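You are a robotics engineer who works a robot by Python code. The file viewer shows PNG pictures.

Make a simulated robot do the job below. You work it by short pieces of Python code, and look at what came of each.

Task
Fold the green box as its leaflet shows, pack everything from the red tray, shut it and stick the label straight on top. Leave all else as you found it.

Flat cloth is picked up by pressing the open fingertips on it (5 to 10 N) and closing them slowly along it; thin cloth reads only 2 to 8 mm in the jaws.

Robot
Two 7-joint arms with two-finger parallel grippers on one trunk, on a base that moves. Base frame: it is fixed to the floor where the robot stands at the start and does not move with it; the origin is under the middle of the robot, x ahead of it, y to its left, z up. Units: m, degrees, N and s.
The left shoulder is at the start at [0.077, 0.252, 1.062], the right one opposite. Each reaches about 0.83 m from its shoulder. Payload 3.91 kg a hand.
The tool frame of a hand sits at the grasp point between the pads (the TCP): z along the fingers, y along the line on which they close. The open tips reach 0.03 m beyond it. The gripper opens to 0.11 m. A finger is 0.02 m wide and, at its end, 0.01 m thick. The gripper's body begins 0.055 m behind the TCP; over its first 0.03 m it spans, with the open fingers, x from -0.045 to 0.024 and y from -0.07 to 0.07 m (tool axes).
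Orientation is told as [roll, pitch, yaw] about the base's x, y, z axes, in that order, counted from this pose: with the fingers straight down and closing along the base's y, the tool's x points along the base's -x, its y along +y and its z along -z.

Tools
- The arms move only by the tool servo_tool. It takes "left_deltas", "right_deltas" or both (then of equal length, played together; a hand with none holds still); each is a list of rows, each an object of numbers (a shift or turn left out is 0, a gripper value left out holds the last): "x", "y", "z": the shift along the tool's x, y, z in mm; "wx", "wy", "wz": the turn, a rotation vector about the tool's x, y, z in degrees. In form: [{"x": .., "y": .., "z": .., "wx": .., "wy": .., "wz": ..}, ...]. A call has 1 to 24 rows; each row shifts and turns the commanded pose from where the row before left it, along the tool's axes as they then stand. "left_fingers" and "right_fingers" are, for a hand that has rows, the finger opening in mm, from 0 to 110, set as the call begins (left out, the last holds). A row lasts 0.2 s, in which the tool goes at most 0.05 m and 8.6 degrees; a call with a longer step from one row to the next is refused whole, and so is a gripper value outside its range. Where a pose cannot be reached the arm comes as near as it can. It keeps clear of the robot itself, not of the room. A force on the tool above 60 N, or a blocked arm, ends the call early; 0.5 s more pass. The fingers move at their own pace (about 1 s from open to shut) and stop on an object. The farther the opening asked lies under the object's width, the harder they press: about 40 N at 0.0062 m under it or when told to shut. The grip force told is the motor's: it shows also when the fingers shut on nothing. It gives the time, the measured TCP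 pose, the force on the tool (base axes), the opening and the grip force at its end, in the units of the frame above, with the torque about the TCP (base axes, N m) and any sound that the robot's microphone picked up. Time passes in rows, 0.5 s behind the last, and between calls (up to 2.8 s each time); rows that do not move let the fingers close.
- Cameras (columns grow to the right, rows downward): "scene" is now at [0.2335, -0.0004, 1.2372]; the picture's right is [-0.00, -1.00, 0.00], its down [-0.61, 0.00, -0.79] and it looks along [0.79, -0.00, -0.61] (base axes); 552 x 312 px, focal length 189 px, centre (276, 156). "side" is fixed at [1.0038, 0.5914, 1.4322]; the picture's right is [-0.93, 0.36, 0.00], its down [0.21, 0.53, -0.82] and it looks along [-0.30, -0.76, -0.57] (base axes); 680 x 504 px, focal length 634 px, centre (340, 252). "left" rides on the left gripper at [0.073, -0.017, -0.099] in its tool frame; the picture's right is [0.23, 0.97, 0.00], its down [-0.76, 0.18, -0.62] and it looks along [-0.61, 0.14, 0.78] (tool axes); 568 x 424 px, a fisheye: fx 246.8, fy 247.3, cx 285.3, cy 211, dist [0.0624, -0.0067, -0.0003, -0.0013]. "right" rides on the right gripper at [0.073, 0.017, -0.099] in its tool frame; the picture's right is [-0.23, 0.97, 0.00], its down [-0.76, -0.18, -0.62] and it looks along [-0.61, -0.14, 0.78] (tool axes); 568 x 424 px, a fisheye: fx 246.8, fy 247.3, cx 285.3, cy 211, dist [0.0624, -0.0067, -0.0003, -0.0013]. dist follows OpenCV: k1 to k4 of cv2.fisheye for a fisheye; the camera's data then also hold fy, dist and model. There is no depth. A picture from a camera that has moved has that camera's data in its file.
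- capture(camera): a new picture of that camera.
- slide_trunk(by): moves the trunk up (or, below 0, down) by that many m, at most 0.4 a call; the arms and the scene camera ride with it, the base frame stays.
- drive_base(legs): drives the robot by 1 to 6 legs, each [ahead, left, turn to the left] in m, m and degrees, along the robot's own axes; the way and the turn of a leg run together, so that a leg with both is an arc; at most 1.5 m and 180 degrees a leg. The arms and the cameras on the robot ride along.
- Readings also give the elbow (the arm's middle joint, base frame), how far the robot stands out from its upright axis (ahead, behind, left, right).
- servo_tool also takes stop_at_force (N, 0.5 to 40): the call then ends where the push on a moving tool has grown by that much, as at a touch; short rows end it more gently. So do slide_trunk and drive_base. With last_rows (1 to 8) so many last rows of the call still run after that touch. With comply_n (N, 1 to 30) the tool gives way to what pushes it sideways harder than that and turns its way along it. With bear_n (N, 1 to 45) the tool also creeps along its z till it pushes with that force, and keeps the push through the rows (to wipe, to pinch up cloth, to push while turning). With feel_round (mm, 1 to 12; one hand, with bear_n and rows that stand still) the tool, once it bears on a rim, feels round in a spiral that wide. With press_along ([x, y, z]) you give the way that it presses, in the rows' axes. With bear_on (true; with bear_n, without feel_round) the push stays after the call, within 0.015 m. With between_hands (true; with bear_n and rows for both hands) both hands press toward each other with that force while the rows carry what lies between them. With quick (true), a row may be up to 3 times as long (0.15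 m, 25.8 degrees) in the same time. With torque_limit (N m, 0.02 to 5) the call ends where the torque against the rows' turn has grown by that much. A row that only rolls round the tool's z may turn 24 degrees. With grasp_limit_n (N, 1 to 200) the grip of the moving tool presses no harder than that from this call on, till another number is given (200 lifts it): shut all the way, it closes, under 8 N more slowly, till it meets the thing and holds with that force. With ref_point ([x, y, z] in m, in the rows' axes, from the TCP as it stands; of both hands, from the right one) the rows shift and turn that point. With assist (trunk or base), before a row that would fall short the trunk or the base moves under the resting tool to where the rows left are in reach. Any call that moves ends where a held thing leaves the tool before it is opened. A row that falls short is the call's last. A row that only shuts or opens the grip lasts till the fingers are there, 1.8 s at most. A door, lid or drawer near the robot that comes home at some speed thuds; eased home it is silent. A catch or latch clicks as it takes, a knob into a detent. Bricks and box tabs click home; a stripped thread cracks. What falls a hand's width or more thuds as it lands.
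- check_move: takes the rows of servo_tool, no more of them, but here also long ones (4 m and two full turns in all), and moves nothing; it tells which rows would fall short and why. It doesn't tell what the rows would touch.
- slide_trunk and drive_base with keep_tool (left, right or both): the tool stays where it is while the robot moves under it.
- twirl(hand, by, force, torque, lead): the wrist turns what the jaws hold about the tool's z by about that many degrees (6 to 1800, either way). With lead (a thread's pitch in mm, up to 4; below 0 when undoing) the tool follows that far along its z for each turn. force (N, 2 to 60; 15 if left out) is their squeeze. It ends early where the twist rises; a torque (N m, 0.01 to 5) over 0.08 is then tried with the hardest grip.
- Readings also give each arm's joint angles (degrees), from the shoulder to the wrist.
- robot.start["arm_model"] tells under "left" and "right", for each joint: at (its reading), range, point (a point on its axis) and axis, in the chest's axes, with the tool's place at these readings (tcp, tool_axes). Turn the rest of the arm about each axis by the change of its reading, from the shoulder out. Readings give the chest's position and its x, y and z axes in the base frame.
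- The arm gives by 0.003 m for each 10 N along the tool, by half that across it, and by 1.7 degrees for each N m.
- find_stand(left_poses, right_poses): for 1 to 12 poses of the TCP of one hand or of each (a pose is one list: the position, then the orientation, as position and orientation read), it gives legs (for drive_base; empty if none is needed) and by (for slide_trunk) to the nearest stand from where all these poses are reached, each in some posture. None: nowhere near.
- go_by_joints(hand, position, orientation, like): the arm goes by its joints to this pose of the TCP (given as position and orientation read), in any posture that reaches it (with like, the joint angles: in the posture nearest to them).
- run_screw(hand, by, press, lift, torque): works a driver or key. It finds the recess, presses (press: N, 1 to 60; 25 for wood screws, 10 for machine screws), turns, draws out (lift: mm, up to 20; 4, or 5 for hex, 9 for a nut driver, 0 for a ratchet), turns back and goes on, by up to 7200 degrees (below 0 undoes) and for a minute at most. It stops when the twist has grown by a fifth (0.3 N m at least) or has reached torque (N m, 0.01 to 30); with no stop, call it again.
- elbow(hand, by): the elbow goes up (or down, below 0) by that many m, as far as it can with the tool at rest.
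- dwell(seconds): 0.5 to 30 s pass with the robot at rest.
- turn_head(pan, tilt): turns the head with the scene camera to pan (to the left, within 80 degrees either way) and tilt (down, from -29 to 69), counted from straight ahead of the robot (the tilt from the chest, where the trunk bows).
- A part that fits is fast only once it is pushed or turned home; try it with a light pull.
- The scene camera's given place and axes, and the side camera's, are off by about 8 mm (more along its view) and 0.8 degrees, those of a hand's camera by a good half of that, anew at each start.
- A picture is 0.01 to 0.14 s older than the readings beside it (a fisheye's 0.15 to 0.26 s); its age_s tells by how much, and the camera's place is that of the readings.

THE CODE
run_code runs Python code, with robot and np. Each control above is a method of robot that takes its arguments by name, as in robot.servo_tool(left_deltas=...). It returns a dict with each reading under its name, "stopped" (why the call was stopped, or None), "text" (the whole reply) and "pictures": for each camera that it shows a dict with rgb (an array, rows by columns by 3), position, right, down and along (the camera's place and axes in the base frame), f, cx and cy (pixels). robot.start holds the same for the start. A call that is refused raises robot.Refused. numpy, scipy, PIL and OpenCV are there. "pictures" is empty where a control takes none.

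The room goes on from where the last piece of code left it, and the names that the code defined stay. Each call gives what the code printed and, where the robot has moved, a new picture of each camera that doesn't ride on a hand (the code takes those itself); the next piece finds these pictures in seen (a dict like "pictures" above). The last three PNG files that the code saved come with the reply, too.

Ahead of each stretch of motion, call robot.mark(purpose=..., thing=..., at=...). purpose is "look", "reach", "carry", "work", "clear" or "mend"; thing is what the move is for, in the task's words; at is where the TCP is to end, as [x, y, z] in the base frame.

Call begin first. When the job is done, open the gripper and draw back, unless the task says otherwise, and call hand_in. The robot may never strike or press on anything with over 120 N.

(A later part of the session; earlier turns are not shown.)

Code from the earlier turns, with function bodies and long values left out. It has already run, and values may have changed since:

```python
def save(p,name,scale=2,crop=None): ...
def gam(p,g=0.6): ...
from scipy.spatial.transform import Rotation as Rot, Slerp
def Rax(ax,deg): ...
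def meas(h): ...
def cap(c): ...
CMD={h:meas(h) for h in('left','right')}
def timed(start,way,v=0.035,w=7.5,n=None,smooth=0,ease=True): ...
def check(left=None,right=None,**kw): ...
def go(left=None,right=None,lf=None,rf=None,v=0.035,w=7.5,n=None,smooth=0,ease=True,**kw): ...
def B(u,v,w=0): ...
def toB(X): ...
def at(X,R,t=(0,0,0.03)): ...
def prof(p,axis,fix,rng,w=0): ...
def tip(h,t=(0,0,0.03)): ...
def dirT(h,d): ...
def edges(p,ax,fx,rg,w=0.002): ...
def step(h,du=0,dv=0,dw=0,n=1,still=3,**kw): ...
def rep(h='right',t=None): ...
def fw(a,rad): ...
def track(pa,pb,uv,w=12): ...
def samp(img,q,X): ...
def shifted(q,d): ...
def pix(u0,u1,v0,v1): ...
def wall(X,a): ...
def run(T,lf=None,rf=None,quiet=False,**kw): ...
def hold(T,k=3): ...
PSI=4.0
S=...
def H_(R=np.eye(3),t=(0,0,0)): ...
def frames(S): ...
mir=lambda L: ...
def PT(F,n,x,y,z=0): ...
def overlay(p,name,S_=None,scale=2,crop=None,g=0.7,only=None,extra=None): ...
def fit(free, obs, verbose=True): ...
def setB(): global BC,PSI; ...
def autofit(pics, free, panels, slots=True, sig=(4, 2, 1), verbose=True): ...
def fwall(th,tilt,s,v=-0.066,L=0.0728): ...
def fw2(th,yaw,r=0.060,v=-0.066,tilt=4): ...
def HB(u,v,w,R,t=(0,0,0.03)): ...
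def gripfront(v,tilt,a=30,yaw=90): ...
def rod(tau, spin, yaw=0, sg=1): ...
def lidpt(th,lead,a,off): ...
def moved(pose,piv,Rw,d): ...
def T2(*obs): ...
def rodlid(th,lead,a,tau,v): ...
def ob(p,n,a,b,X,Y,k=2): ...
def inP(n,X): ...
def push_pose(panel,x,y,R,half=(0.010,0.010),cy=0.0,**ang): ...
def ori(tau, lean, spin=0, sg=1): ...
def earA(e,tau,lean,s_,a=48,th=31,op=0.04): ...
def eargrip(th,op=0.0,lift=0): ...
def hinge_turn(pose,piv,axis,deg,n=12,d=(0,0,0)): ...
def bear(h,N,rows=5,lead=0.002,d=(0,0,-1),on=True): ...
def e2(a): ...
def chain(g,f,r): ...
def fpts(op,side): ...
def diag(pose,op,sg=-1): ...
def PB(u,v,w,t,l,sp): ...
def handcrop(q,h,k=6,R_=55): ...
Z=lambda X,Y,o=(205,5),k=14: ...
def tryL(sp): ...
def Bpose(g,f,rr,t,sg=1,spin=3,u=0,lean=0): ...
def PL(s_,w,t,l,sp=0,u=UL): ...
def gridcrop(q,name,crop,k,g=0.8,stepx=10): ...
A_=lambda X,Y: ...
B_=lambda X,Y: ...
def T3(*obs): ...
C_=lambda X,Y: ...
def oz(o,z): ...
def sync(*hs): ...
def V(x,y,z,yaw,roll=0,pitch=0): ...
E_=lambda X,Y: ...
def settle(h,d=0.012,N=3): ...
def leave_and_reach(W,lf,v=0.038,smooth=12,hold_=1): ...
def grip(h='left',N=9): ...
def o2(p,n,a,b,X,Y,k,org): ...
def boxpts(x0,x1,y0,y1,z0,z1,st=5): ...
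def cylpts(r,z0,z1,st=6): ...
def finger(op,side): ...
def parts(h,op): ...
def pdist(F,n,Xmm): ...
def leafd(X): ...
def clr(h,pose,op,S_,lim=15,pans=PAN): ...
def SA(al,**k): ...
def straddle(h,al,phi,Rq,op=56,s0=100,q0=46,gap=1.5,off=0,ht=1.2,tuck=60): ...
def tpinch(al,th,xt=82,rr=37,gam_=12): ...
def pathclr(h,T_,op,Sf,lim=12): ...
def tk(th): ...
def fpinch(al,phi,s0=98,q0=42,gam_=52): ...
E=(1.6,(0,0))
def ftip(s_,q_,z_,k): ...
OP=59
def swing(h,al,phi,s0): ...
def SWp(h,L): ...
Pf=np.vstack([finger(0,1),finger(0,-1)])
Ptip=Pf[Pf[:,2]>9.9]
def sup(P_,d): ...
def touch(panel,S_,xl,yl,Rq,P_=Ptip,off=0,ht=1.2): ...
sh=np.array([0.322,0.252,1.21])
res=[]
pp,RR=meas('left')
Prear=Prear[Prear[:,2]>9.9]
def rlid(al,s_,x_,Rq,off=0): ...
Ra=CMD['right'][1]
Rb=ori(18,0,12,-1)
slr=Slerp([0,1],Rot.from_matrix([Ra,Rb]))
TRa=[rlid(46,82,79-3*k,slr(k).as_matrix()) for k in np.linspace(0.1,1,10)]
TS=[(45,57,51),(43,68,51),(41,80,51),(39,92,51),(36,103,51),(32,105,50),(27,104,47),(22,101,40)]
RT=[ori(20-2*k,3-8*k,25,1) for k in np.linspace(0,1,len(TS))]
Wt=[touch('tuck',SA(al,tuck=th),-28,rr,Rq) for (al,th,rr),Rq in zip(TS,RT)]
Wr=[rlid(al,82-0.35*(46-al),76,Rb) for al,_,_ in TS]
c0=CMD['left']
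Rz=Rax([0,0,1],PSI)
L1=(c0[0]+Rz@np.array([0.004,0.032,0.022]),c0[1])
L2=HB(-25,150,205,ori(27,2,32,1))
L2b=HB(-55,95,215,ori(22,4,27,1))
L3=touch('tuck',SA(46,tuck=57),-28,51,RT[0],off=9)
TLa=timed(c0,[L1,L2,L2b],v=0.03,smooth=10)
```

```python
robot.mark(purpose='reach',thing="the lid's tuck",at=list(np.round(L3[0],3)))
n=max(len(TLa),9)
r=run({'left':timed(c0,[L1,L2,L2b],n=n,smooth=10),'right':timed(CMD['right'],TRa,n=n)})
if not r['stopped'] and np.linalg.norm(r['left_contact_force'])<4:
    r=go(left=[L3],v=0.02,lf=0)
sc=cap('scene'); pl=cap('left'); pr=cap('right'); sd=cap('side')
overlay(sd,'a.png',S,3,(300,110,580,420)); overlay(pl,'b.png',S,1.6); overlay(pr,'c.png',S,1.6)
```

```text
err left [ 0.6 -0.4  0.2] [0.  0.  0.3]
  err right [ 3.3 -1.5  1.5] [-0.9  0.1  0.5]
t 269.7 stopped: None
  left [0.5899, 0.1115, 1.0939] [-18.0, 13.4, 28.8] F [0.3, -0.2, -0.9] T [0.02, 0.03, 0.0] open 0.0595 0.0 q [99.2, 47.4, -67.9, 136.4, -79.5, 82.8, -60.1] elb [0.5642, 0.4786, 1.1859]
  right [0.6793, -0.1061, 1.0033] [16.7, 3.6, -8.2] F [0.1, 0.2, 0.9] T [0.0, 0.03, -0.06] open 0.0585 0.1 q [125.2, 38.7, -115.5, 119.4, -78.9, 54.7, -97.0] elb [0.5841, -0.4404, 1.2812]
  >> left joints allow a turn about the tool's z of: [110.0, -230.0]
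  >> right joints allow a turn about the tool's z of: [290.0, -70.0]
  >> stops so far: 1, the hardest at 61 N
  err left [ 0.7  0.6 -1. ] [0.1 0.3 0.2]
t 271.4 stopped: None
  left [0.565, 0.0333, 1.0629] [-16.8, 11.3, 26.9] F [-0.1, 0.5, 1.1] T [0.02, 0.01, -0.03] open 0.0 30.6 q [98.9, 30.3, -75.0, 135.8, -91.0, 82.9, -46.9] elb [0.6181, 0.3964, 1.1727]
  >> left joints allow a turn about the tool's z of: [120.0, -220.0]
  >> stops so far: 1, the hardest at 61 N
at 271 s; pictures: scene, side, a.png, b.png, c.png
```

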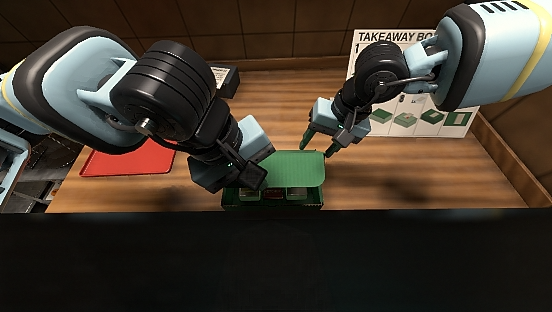

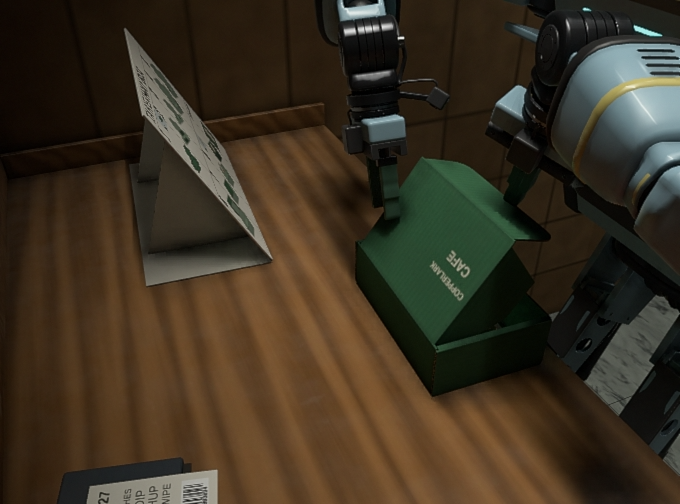

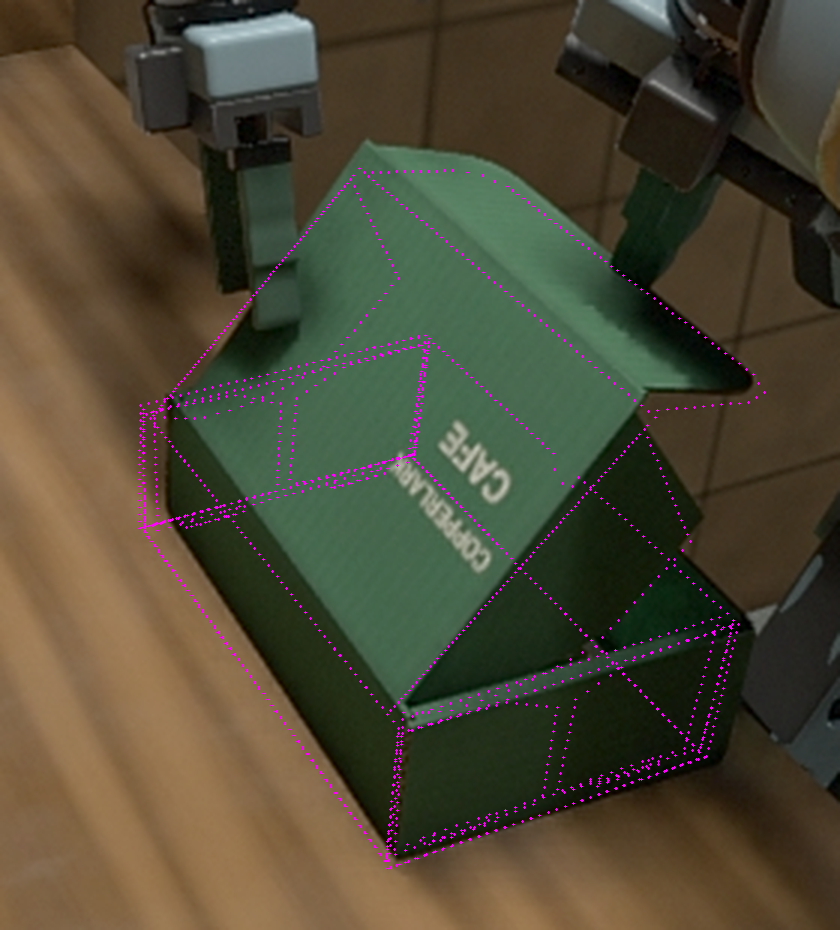

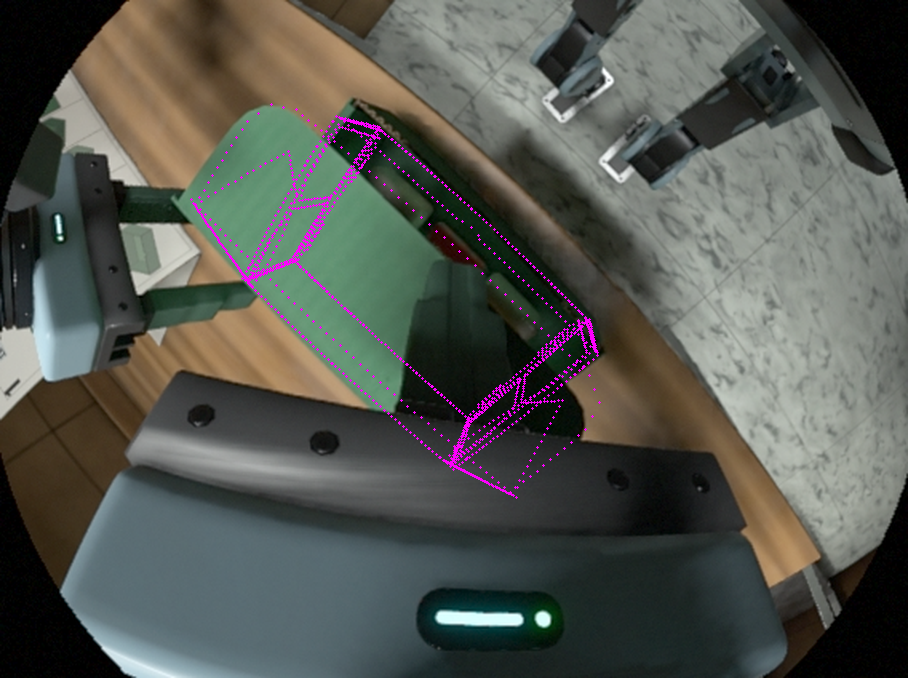

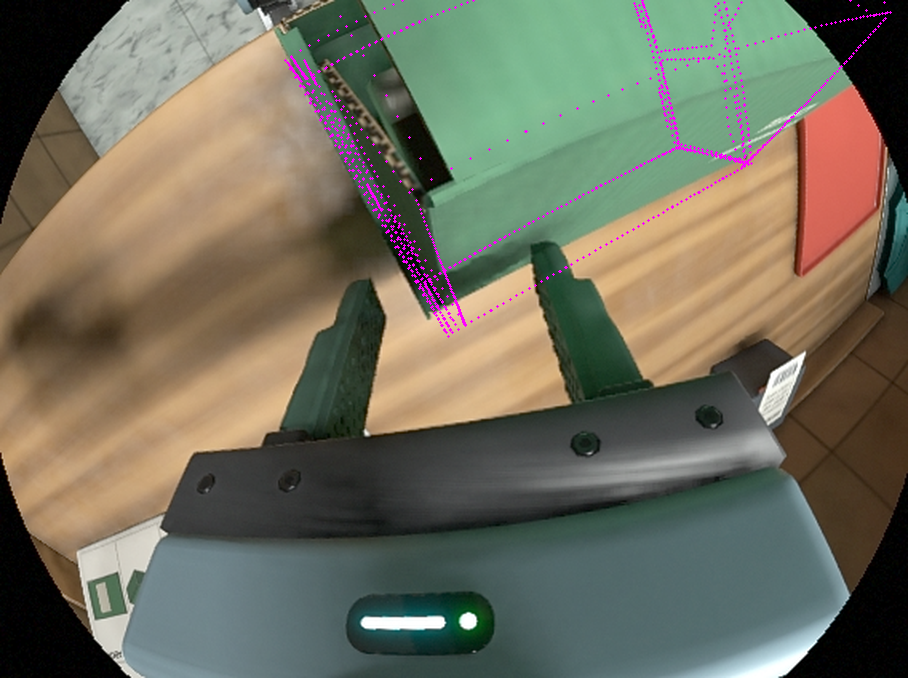

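```python
Sd=(3,(300,110))
obs=[o2(sd,'lid',108.7,149,368,142,*Sd),o2(sd,'lid',-108.7,149,643,391,*Sd),o2(sd,'lid',108.7,0,176,400,*Sd),o2(sd,'lid',-108.7,0,402,705,*Sd),
 o2(sd,'base',77,121,402,858,*Sd),o2(sd,'base',77,-121,167,508,*Sd),o2(sd,'front',120,73,752,622,*Sd),o2(sd,'flapL',121,64.3,703,517,*Sd),o2(sd,'tuck',-99,61,753,382,*Sd),
 o2(pl,'front',-120,73,354,99,*E),o2(pl,'lid',108.7,149,174,200,*E),o2(pl,'tuck',92,65,268,105,*E),
 o2(pr,'front',-120,73,278,27,*E),o2(pr,'lid',108.7,149,428,205,*E),o2(pr,'outR',-76.5,74,428,318,*E),o2(pr,'flapR',-121,64.3,326,64,*E)]
fit(['x','y','psi','back','lid','tuck','flapL','flapR'],obs); setB(); AL=180-S['back']-S['lid']; print(AL)
overlay(sd,'a.png',S,3,(300,110,580,420)); overlay(pl,'b.png',S,1.6); overlay(pr,'c.png',S,1.6)
F=frames(S)
pp,RR=meas('right'); X=pp*1000+finger(OP,1)@RR.T; d=pdist(F,'lid',X); print('right',d.min().round(1),inP('lid',X[d.argmin()]/1000))
pp,RR=meas('left'); X=pp*1000+Pf@RR.T; d=pdist(F,'tuck',X); print('left',d.min().round(1),inP('tuck',X[d.argmin()]/1000))
```

```text
{'x': np.float64(0.6369), 'y': np.float64(0.0074), 'psi': np.float64(0.68), 'back': np.float64(88.6126), 'lid': np.float64(37.6729), 'tuck': np.float64(64.3683), 'flapL': np.float64(84.638), 'flapR': np.float64(88.5182)} res [-2.5  0.9 -0.9  1.3 -0.4  2.8 -2.  -0.1 -1.1  0.2 -0.6  2.7  1.1  0.3  0.2 -0.2  1.1 -2.7 -1.4  0.4 -1.   2.3  2.   1.7 -3.3 -0.4 -0.5 -0.5  1.3
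  0.1 -0.9 -1.8]
53.71441952458687
right 1.3 [75.8 73.3 -1.3]
left 0.0 [-25.9  66.3   0. ]
at 271 s; pictures: a.png, b.png, c.png
```

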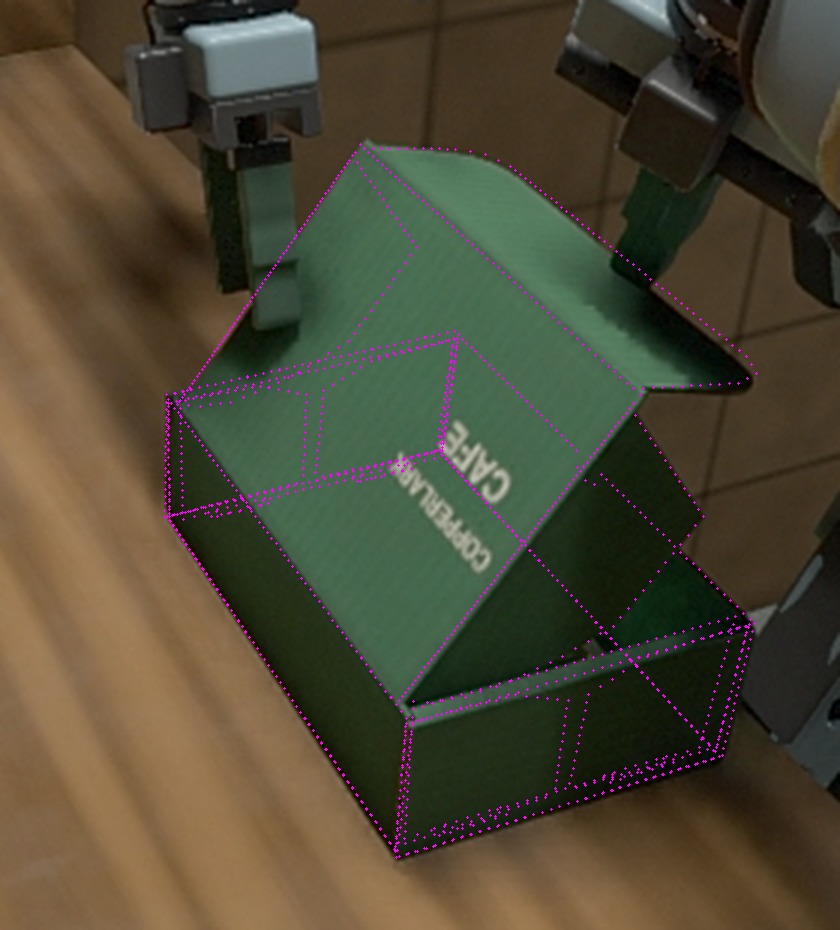

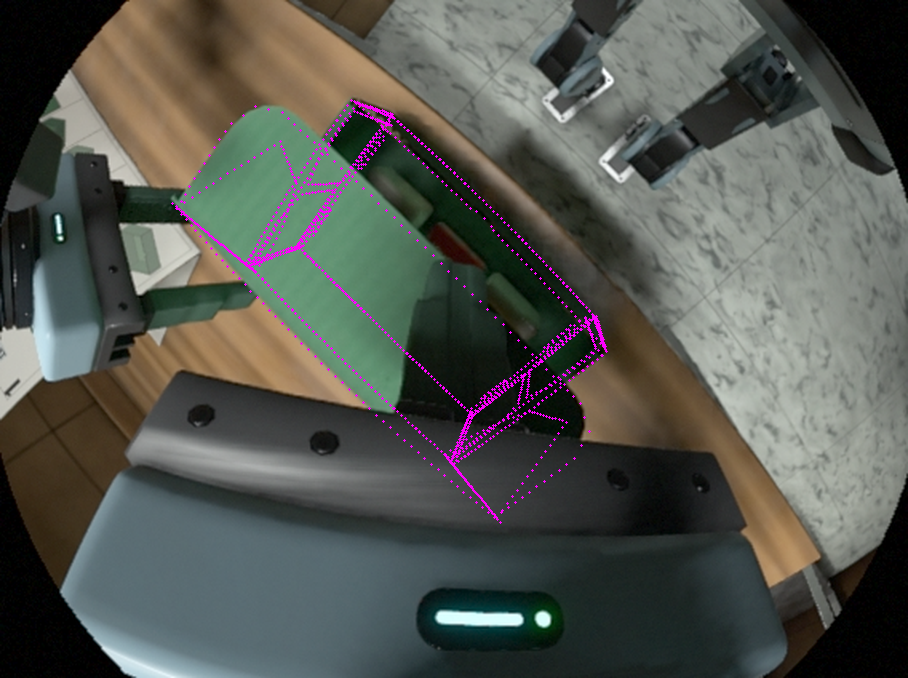

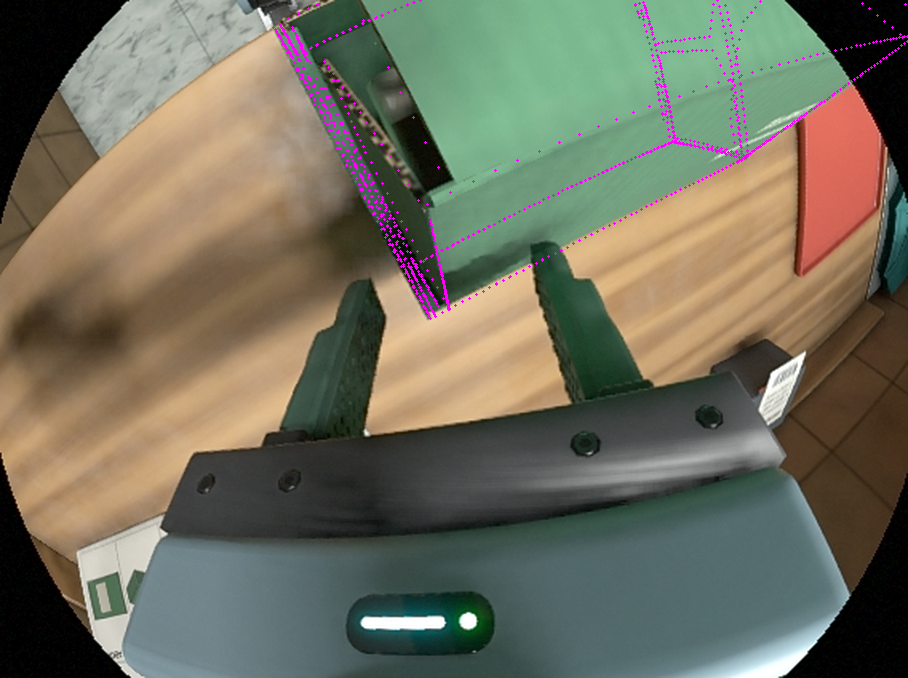

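```python
Rb=CMD['right'][1]
TS1=[(52,62,55),(48.5,68,52),(45,76,51),(41.5,86,51),(38,96,51)]; TS2=[(35,104,51),(31,105,50),(27,104,47),(22,101,40)]
RT=[ori(20-2*k,4-6*k,27,1) for k in np.linspace(0,1,9)]
Wt=[touch('tuck',SA(al,tuck=th),-26,rr,Rq) for (al,th,rr),Rq in zip(TS1+TS2,RT)]
def rlid(al,s_,x_,Rq,off=0): 
    p_=touch('lid',SA(al),x_,s_,Rq,Prear,off=off); return (p_[0]+np.array([-0.003,0.0015,-0.0012]),p_[1])
print((rlid(AL,73.3,76,Rb)[0]-CMD['right'][0])*1000, (Wt[0][0]-CMD['left'][0])*1000)
Wr=[rlid(al,73-0.25*(AL-al),76,Rb) for al,_,_ in TS1+TS2]
for ps,pr_,(al,th,rr) in zip(Wt,Wr,TS1+TS2): print(al,th,clr('left',ps,0,SA(al,tuck=th),10),clr('right',pr_,OP,SA(al,tuck=th),14))
rc=check(left=Wt,right=Wr)
def both(WL_,WR_,k=2):
    TL=[];TR=[];cl,cr=CMD['left'],CMD['right']
    for a,b in zip(WL_,WR_):
        TL+=timed(cl,[a],n=k,ease=False); TR+=timed(cr,[b],n=k,ease=False); cl,cr=a,b
    assert len(TL)==len(TR); return {'left':TL,'right':TR}
if 'every row' in rc['text']:
    robot.mark(purpose='work',thing="the lid's tuck",at=list(np.round(Wt[4][0],3)))
    r=run(hold(both(Wt[:5],Wr[:5]),1))
    S2={**S,**SA(38,tuck=96,flapL=88,flapR=88)}
    sc=cap('scene'); pl=cap('left'); pr=cap('right'); sd=cap('side')
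    overlay(sd,'a.png',S2,3,(300,110,580,420)); overlay(pl,'b.png',S2,1.6); overlay(pr,'c.png',S2,1.6)
```

```text
[ 0.202  -1.3928 -0.9634] [1.4259 0.2657 1.6043]
52 62 {'f+:tuck': 1.2, 'f-:tuck': 3.1} {'f+:lid': 0.0}
48.5 68 {'f+:tuck': 1.2, 'f-:tuck': 2.2} {'f+:lid': 0.1}
45 76 {'f+:tuck': 1.2, 'f-:tuck': 1.2} {'f+:lid': 0.1}
41.5 86 {'f+:tuck': 2.4, 'f-:tuck': 1.2} {'f+:lid': 0.0}
38 96 {'f+:tuck': 3.6, 'f-:tuck': 1.2} {'f+:lid': 0.1}
35 104 {'f+:tuck': 4.4, 'f-:tuck': 1.2} {'f+:lid': 0.2}
31 105 {'f+:tuck': 4.7, 'f-:tuck': 1.2} {'f+:lid': 0.2}
27 104 {'f+:tuck': 4.9, 'f-:tuck': 1.2} {'f+:lid': 0.2}
22 101 {'f+:tuck': 5.0, 'f+:front': 9.1, 'f-:lid': 8.4, 'f-:tuck': 1.2} {'f+:lid': 0.2, 'f-:topR': 12.4, 'f-:outR': 12.4}
every row is in reach
  err left [-0.1 -0.5 -1. ] [-0.2  0.   0.1]
  err right [ 4.4 -2.3  0.6] [-0.7  0.   0.3]
t 273.8 stopped: None
  left [0.5563, 0.0441, 0.9994] [-16.8, 9.5, 26.5] F [-2.1, -0.9, 2.3] T [-0.08, 0.05, -0.08] open 0.0 30.2 q [92.7, 33.1, -82.9, 138.8, -103.3, 79.7, -47.9] elb [0.6038, 0.4081, 1.1384]
  right [0.669, -0.1083, 0.9855] [16.9, 3.6, -8.3] F [1.0, 0.7, -0.1] T [0.06, -0.01, -0.01] open 0.0587 0.4 q [123.7, 39.1, -116.9, 121.5, -82.6, 52.8, -94.6] elb [0.5863, -0.4401, 1.2755]
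  >> left joints allow a turn about the tool's z of: [120.0, -230.0]
  >> right joints allow a turn about the tool's z of: [280.0, -70.0]
  >> stops so far: 1, the hardest at 61 N
at 274 s; pictures: scene, side, a.png, b.png, c.png
```

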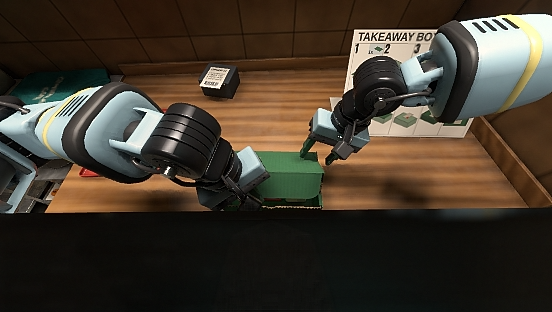

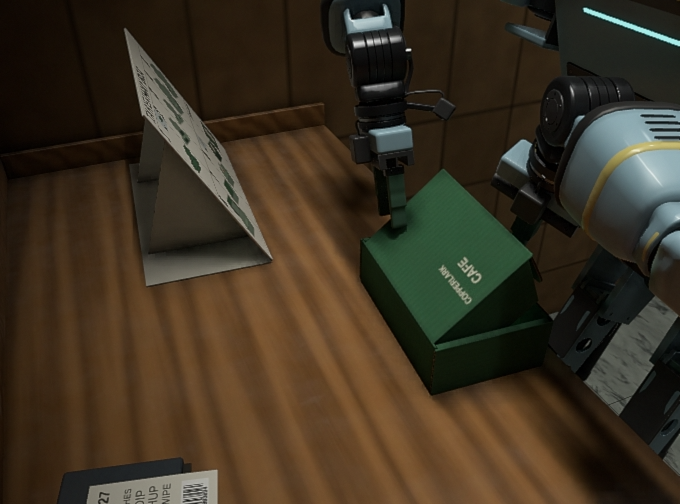

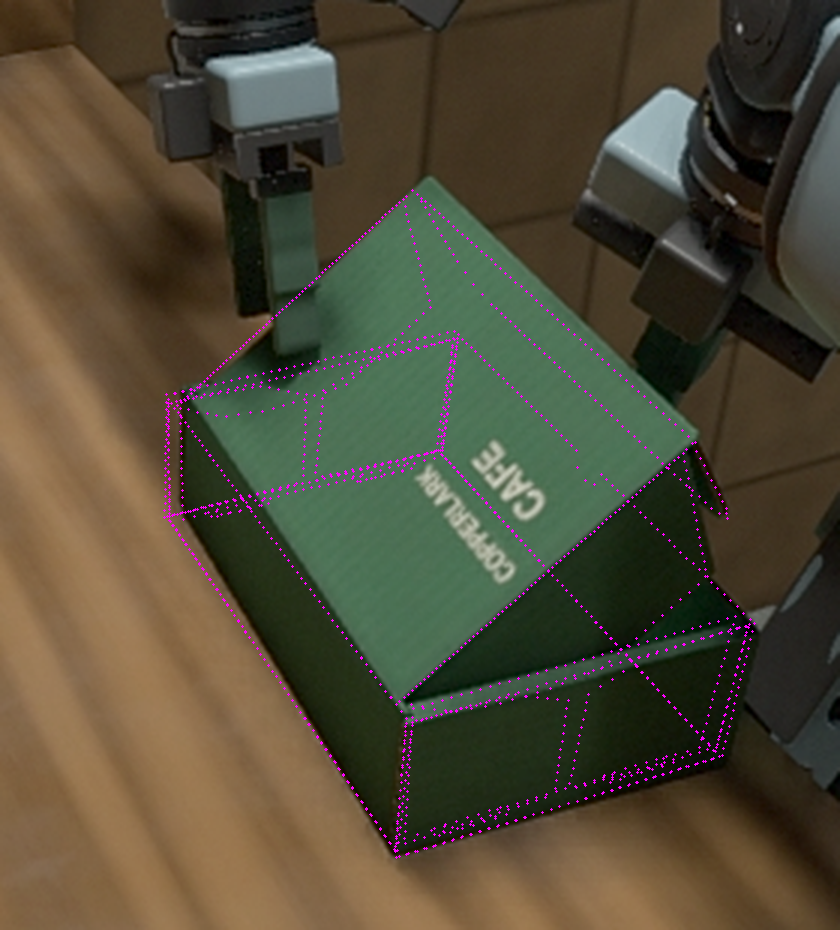

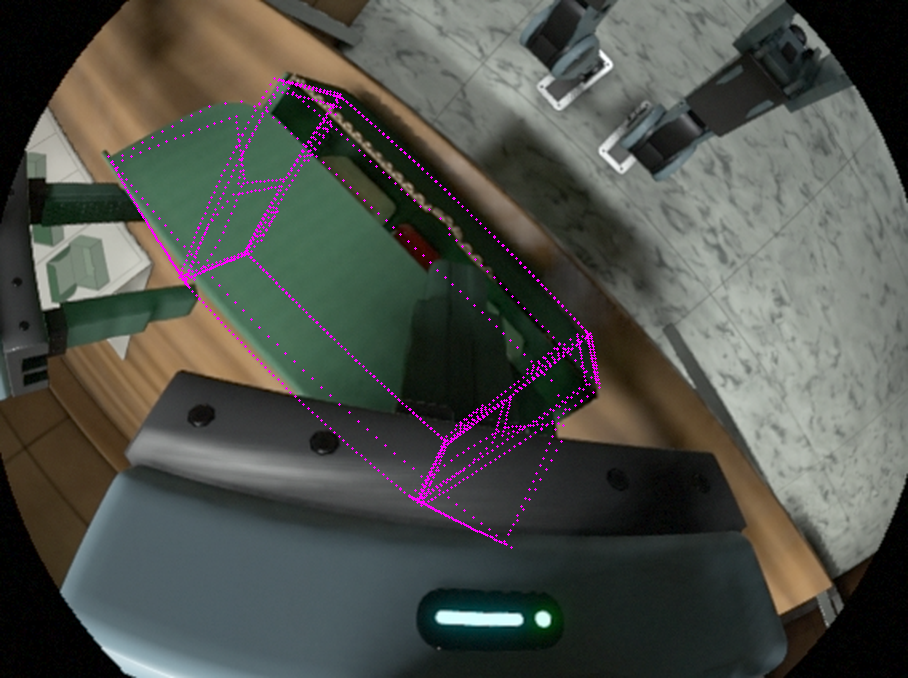

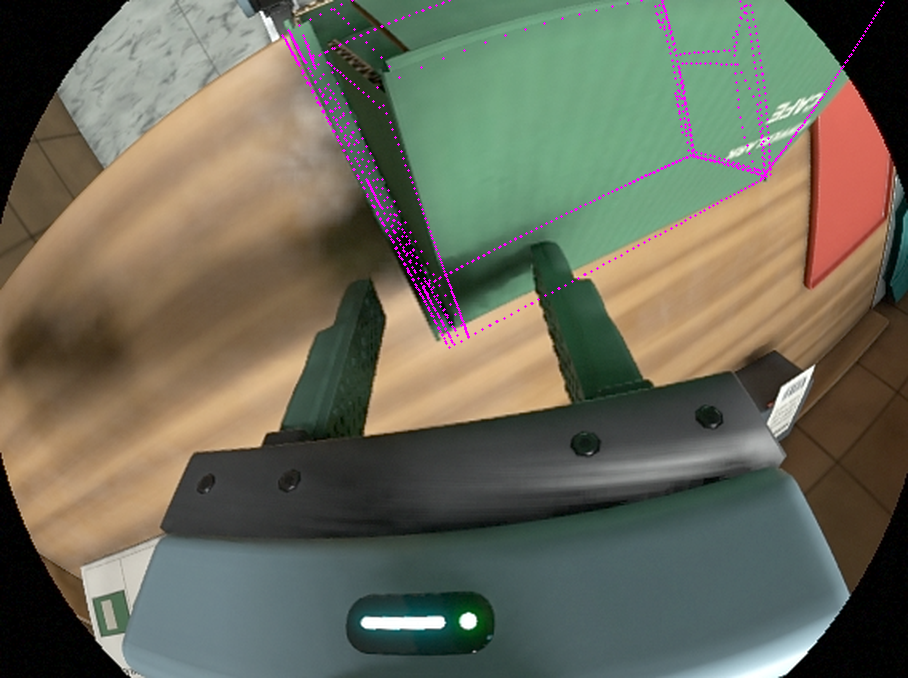

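```python
S.update(S2)
obs=[o2(sd,'lid',108.7,149,430,178,*Sd),o2(sd,'lid',-108.7,149,697,434,*Sd),o2(sd,'lid',108.7,0,190,396,*Sd),o2(sd,'lid',-108.7,0,402,700,*Sd),
 o2(sd,'base',77,121,402,856,*Sd),o2(sd,'base',77,-121,182,510,*Sd),o2(sd,'front',120,73,757,625,*Sd),
 o2(pl,'front',-120,73,287,73,*E),o2(pl,'lid',108.7,149,105,152,*E),o2(pl,'tuck',92,65,232,103,*E),o2(pl,'front',120,73,596,392,*E),
 o2(pr,'lid',108.7,149,387,70,*E),o2(pr,'outR',-76.5,74,437,340,*E),o2(pr,'front',-120,73,289,12,*E)]
fit(['x','y','psi','lid','tuck'],obs[:10]+obs[11:13]); setB(); AL=180-S['back']-S['lid']; print(AL)
F=frames(S)
pp,RR=meas('right'); X=pp*1000+finger(OP,1)@RR.T; d=pdist(F,'lid',X); print('right',d.min().round(1),inP('lid',X[d.argmin()]/1000))
pp,RR=meas('left'); X=pp*1000+Pf@RR.T; d=pdist(F,'tuck',X); print('left',d.min().round(1),inP('tuck',X[d.argmin()]/1000))
overlay(sd,'a.png',S,3,(300,110,580,420)); overlay(pl,'b.png',S,1.6)
```

```text
{'x': np.float64(0.632), 'y': np.float64(0.0077), 'psi': np.float64(-0.7454), 'lid': np.float64(49.7417), 'tuck': np.float64(99.0594)} res [-3.9 -0.5 -1.8 -1.3 -0.5  2.4 -1.   0.2 -0.4 -0.5 -1.1  0.3  1.8  0.1 -1.3 -3.6 -6.2  2.8 11.5  0.7 -1.4  0.6  1.8 -2. ]
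41.645648841331976
right 1.3 [77.4 62.5 -1.3]
left 0.1 [-20.6  59.2   0.1]
at 274 s; pictures: a.png, b.png
```

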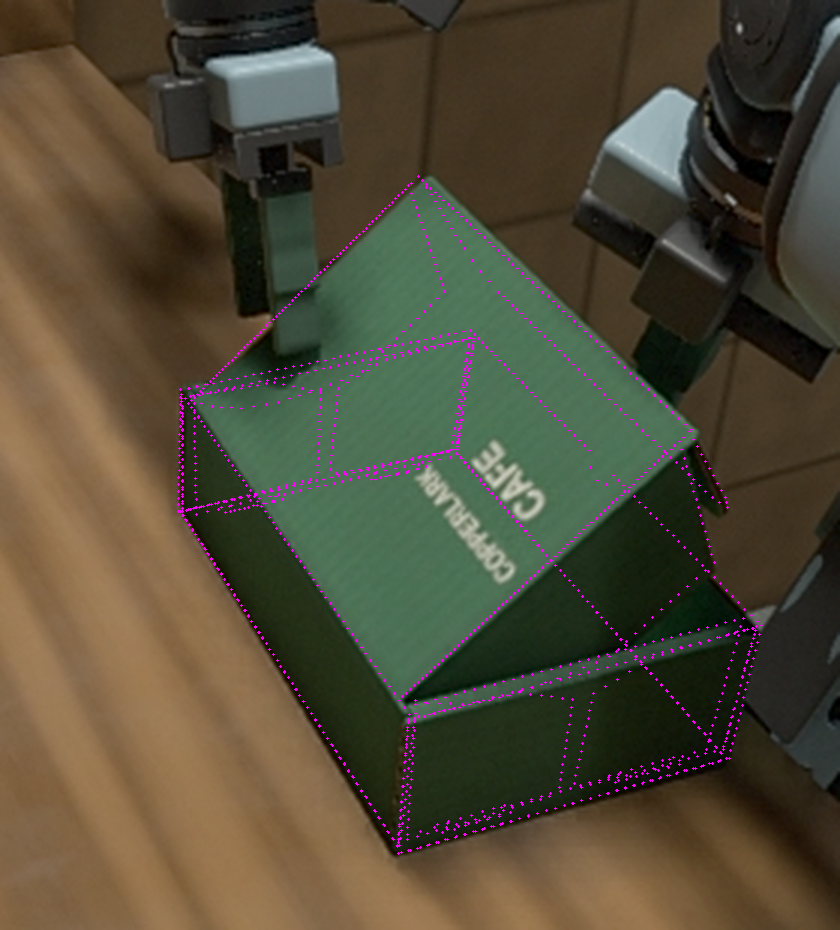

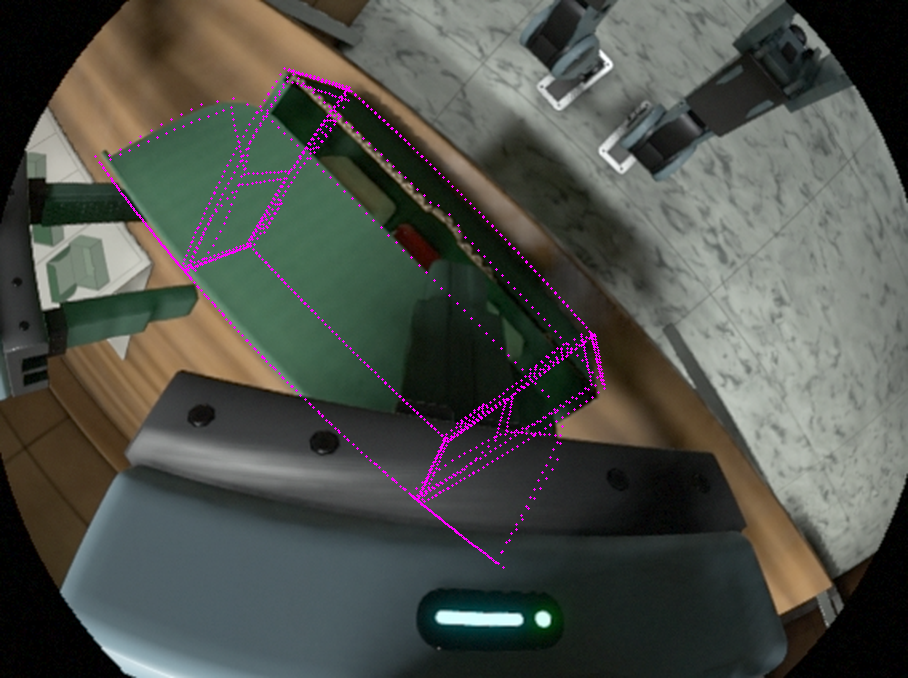

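```python
fit(['x','y','psi','lid','tuck'],obs[:8]+obs[11:13]+[o2(pl,'tuck',0,66.5,398,232,*E)][:0]+[obs[8]],verbose=False) if False else None
S['x']=0.6328; S['lid']=180-S['back']-41; setB(); AL=41
TS2=[(38,101,55),(35,103.5,52),(32,105,50),(29.5,105,49)]; TS3=[(27,104.5,46),(24.5,103,43),(22,101,39)]
RT=[ori(19-1*k,1-3*k,27,1) for k in np.linspace(0,1,7)]
Wt=[touch('tuck',SA(al,tuck=th),-22,rr,Rq) for (al,th,rr),Rq in zip(TS2+TS3,RT)]
Wr=[rlid(al,63+0.3*(AL-al),77.5,Rb) for al,_,_ in TS2+TS3]
print((rlid(AL,63,77.5,Rb)[0]-CMD['right'][0])*1000,(Wt[0][0]-CMD['left'][0])*1000)
rc=check(left=Wt,right=Wr)
if 'every row' in rc['text']:
    robot.mark(purpose='work',thing="the lid's tuck",at=list(np.round(Wt[3][0],3)))
    r=run(hold(both(Wt[:4],Wr[:4]),1))
    S2={**S,**SA(29.5,tuck=105,flapL=88,flapR=88)}
    sc=cap('scene'); pl=cap('left'); pr=cap('right'); sd=cap('side')
    overlay(sd,'a.png',S2,3,(300,110,580,420)); save(gam(pl,0.6),'b.png',1.6); overlay(pr,'c.png',S2,1.6)
```

```text
[ 1.0096 -2.0206 -1.307 ] [-1.4317 -1.4523 -6.2278]
every row is in reach
  err left [ 0.6 -0.3 -0.6] [-0.1  0.3 -0.1]
  err right [ 4.8 -1.5  2.8] [-0.5 -0.1 -0.2]
t 275.6 stopped: None
  left [0.5548, 0.0428, 0.9748] [-16.8, 8.1, 24.9] F [-1.9, 0.7, 0.0] T [0.02, 0.05, -0.05] open 0.0 30.0 q [90.2, 32.8, -86.1, 138.5, -108.7, 79.1, -49.5] elb [0.6021, 0.4053, 1.1241]
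  right [0.6595, -0.1093, 0.9782] [17.2, 3.5, -8.8] F [3.9, -0.1, 4.4] T [0.12, -0.07, -0.16] open 0.0589 1.2 q [123.0, 39.8, -117.7, 123.3, -85.3, 51.7, -92.4] elb [0.5842, -0.4463, 1.269]
  >> left joints allow a turn about the tool's z of: [130.0, -230.0]
  >> right joints allow a turn about the tool's z of: [280.0, -80.0]
  >> stops so far: 1, the hardest at 61 N
at 276 s; pictures: scene, side, a.png, b.png, c.png
```

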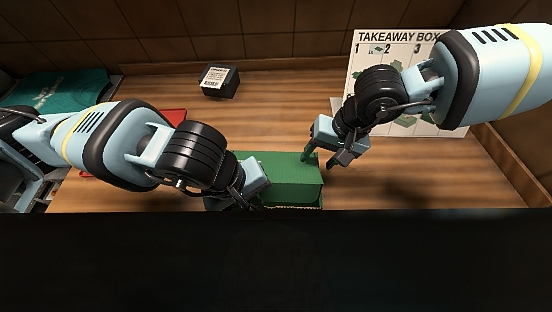

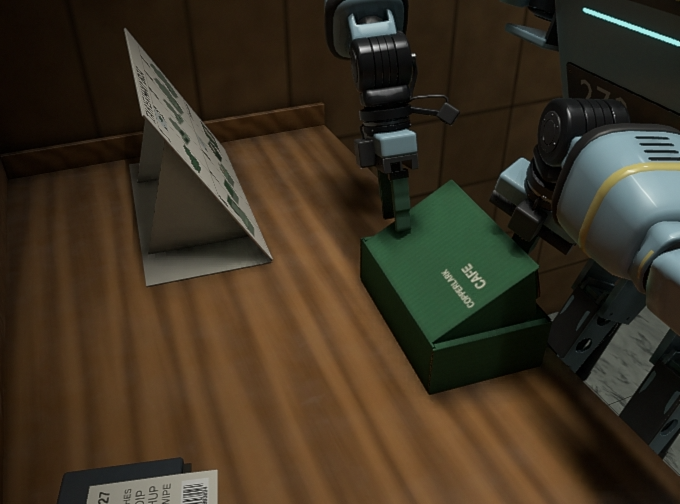

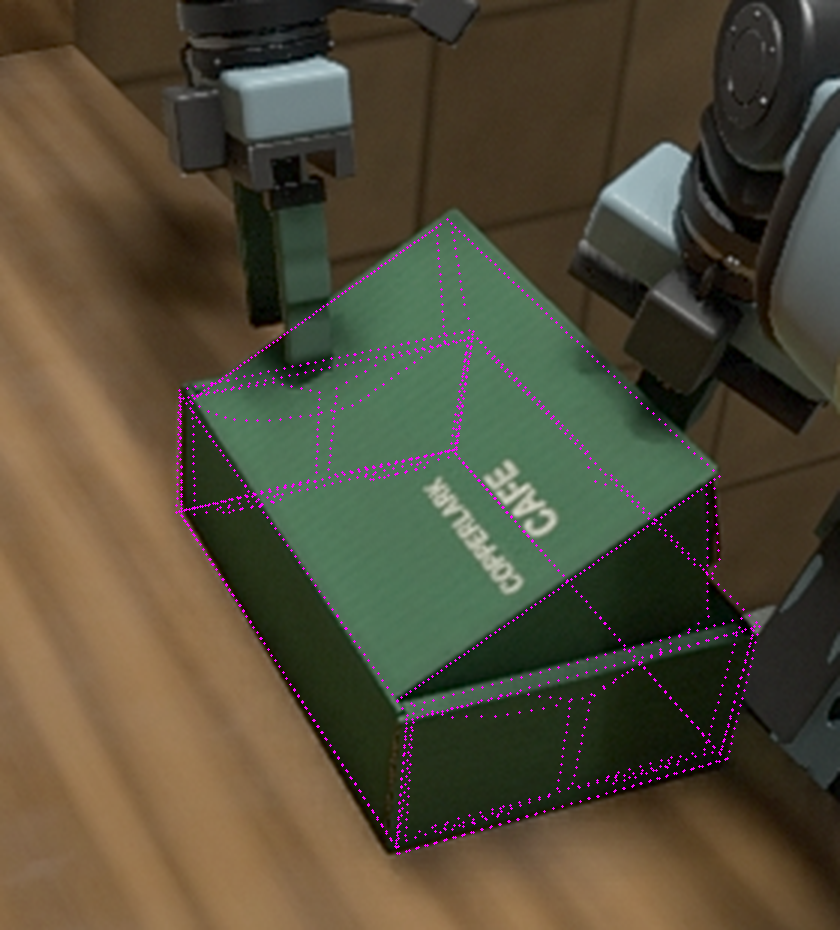

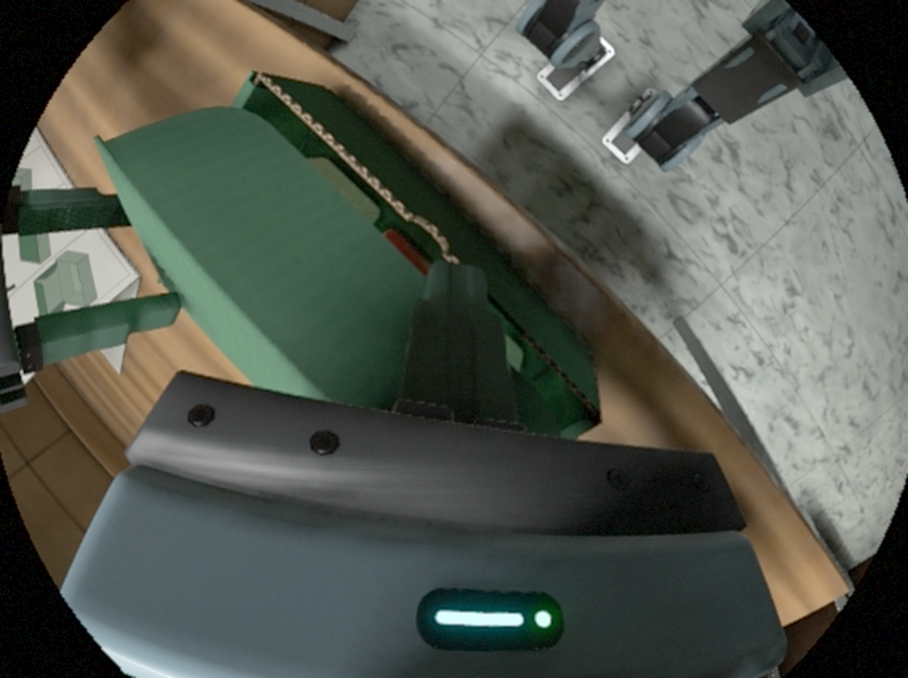

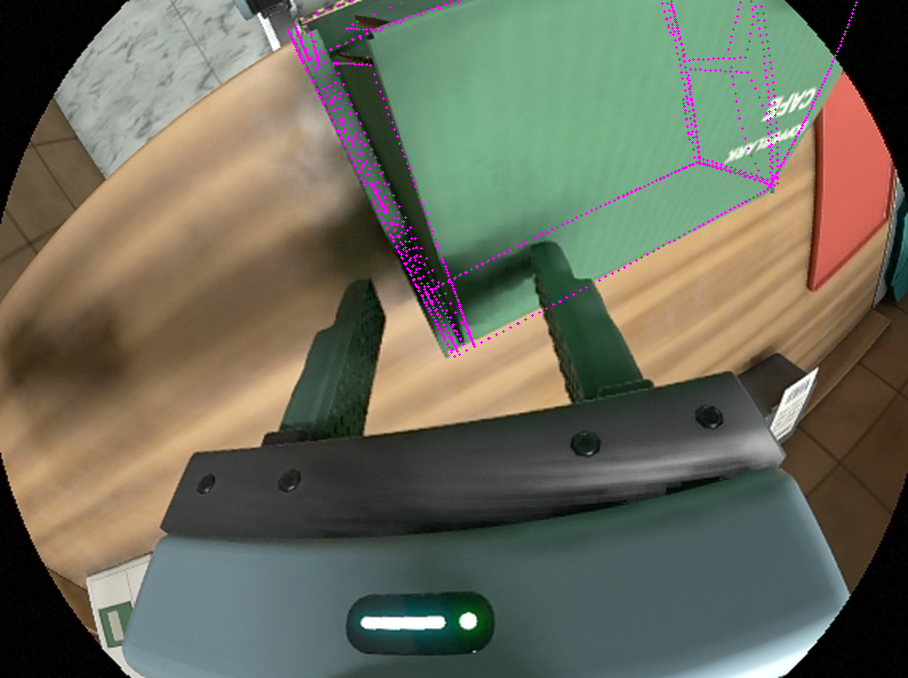

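```python
Wr3=[rlid(al,67+0.15*(29.5-al),76,Rb) for al in (26.5,23.5,20.5)]
Wt3=Wt[4:]
rc=check(left=Wt3,right=Wr3)
if 'every row' in rc['text']:
    robot.mark(purpose='work',thing="lid and tuck",at=list(np.round(Wt3[-1][0],3)))
    r=run(hold(both(Wt3,Wr3),2))
    S2={**S,**SA(22,tuck=101,flapL=88,flapR=88)}
    sc=cap('scene'); pl=cap('left'); pr=cap('right'); sd=cap('side')
    overlay(sd,'a.png',S2,3,(300,110,580,420)); save(gam(pl,0.6),'b.png',1.6); overlay(pr,'c.png',S2,1.6)
```

```text
every row is in reach
  err left [ 0.4 -0.4 -2. ] [0.2 0.3 0.2]
  err right [ 5.2 -3.7  3.9] [-0.2 -0.3 -0.2]
t 277.3 stopped: None
  left [0.5502, 0.0424, 0.9641] [-16.7, 6.4, 25.2] F [-3.0, 0.6, -1.8] T [0.04, 0.09, -0.07] open 0.0 29.8 q [89.3, 31.9, -87.9, 139.1, -112.3, 80.0, -47.7] elb [0.6012, 0.4027, 1.1169]
  right [0.6528, -0.1099, 0.9708] [17.5, 3.4, -8.8] F [5.1, -2.1, 9.2] T [0.29, -0.07, -0.21] open 0.059 1.0 q [123.2, 39.6, -119.3, 124.5, -87.0, 50.0, -90.7] elb [0.5862, -0.4449, 1.2702]
  >> left joints allow a turn about the tool's z of: [130.0, -240.0]
  >> right joints allow a turn about the tool's z of: [270.0, -80.0]
  >> stops so far: 1, the hardest at 61 N
at 277 s; pictures: scene, side, a.png, b.png, c.png
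```

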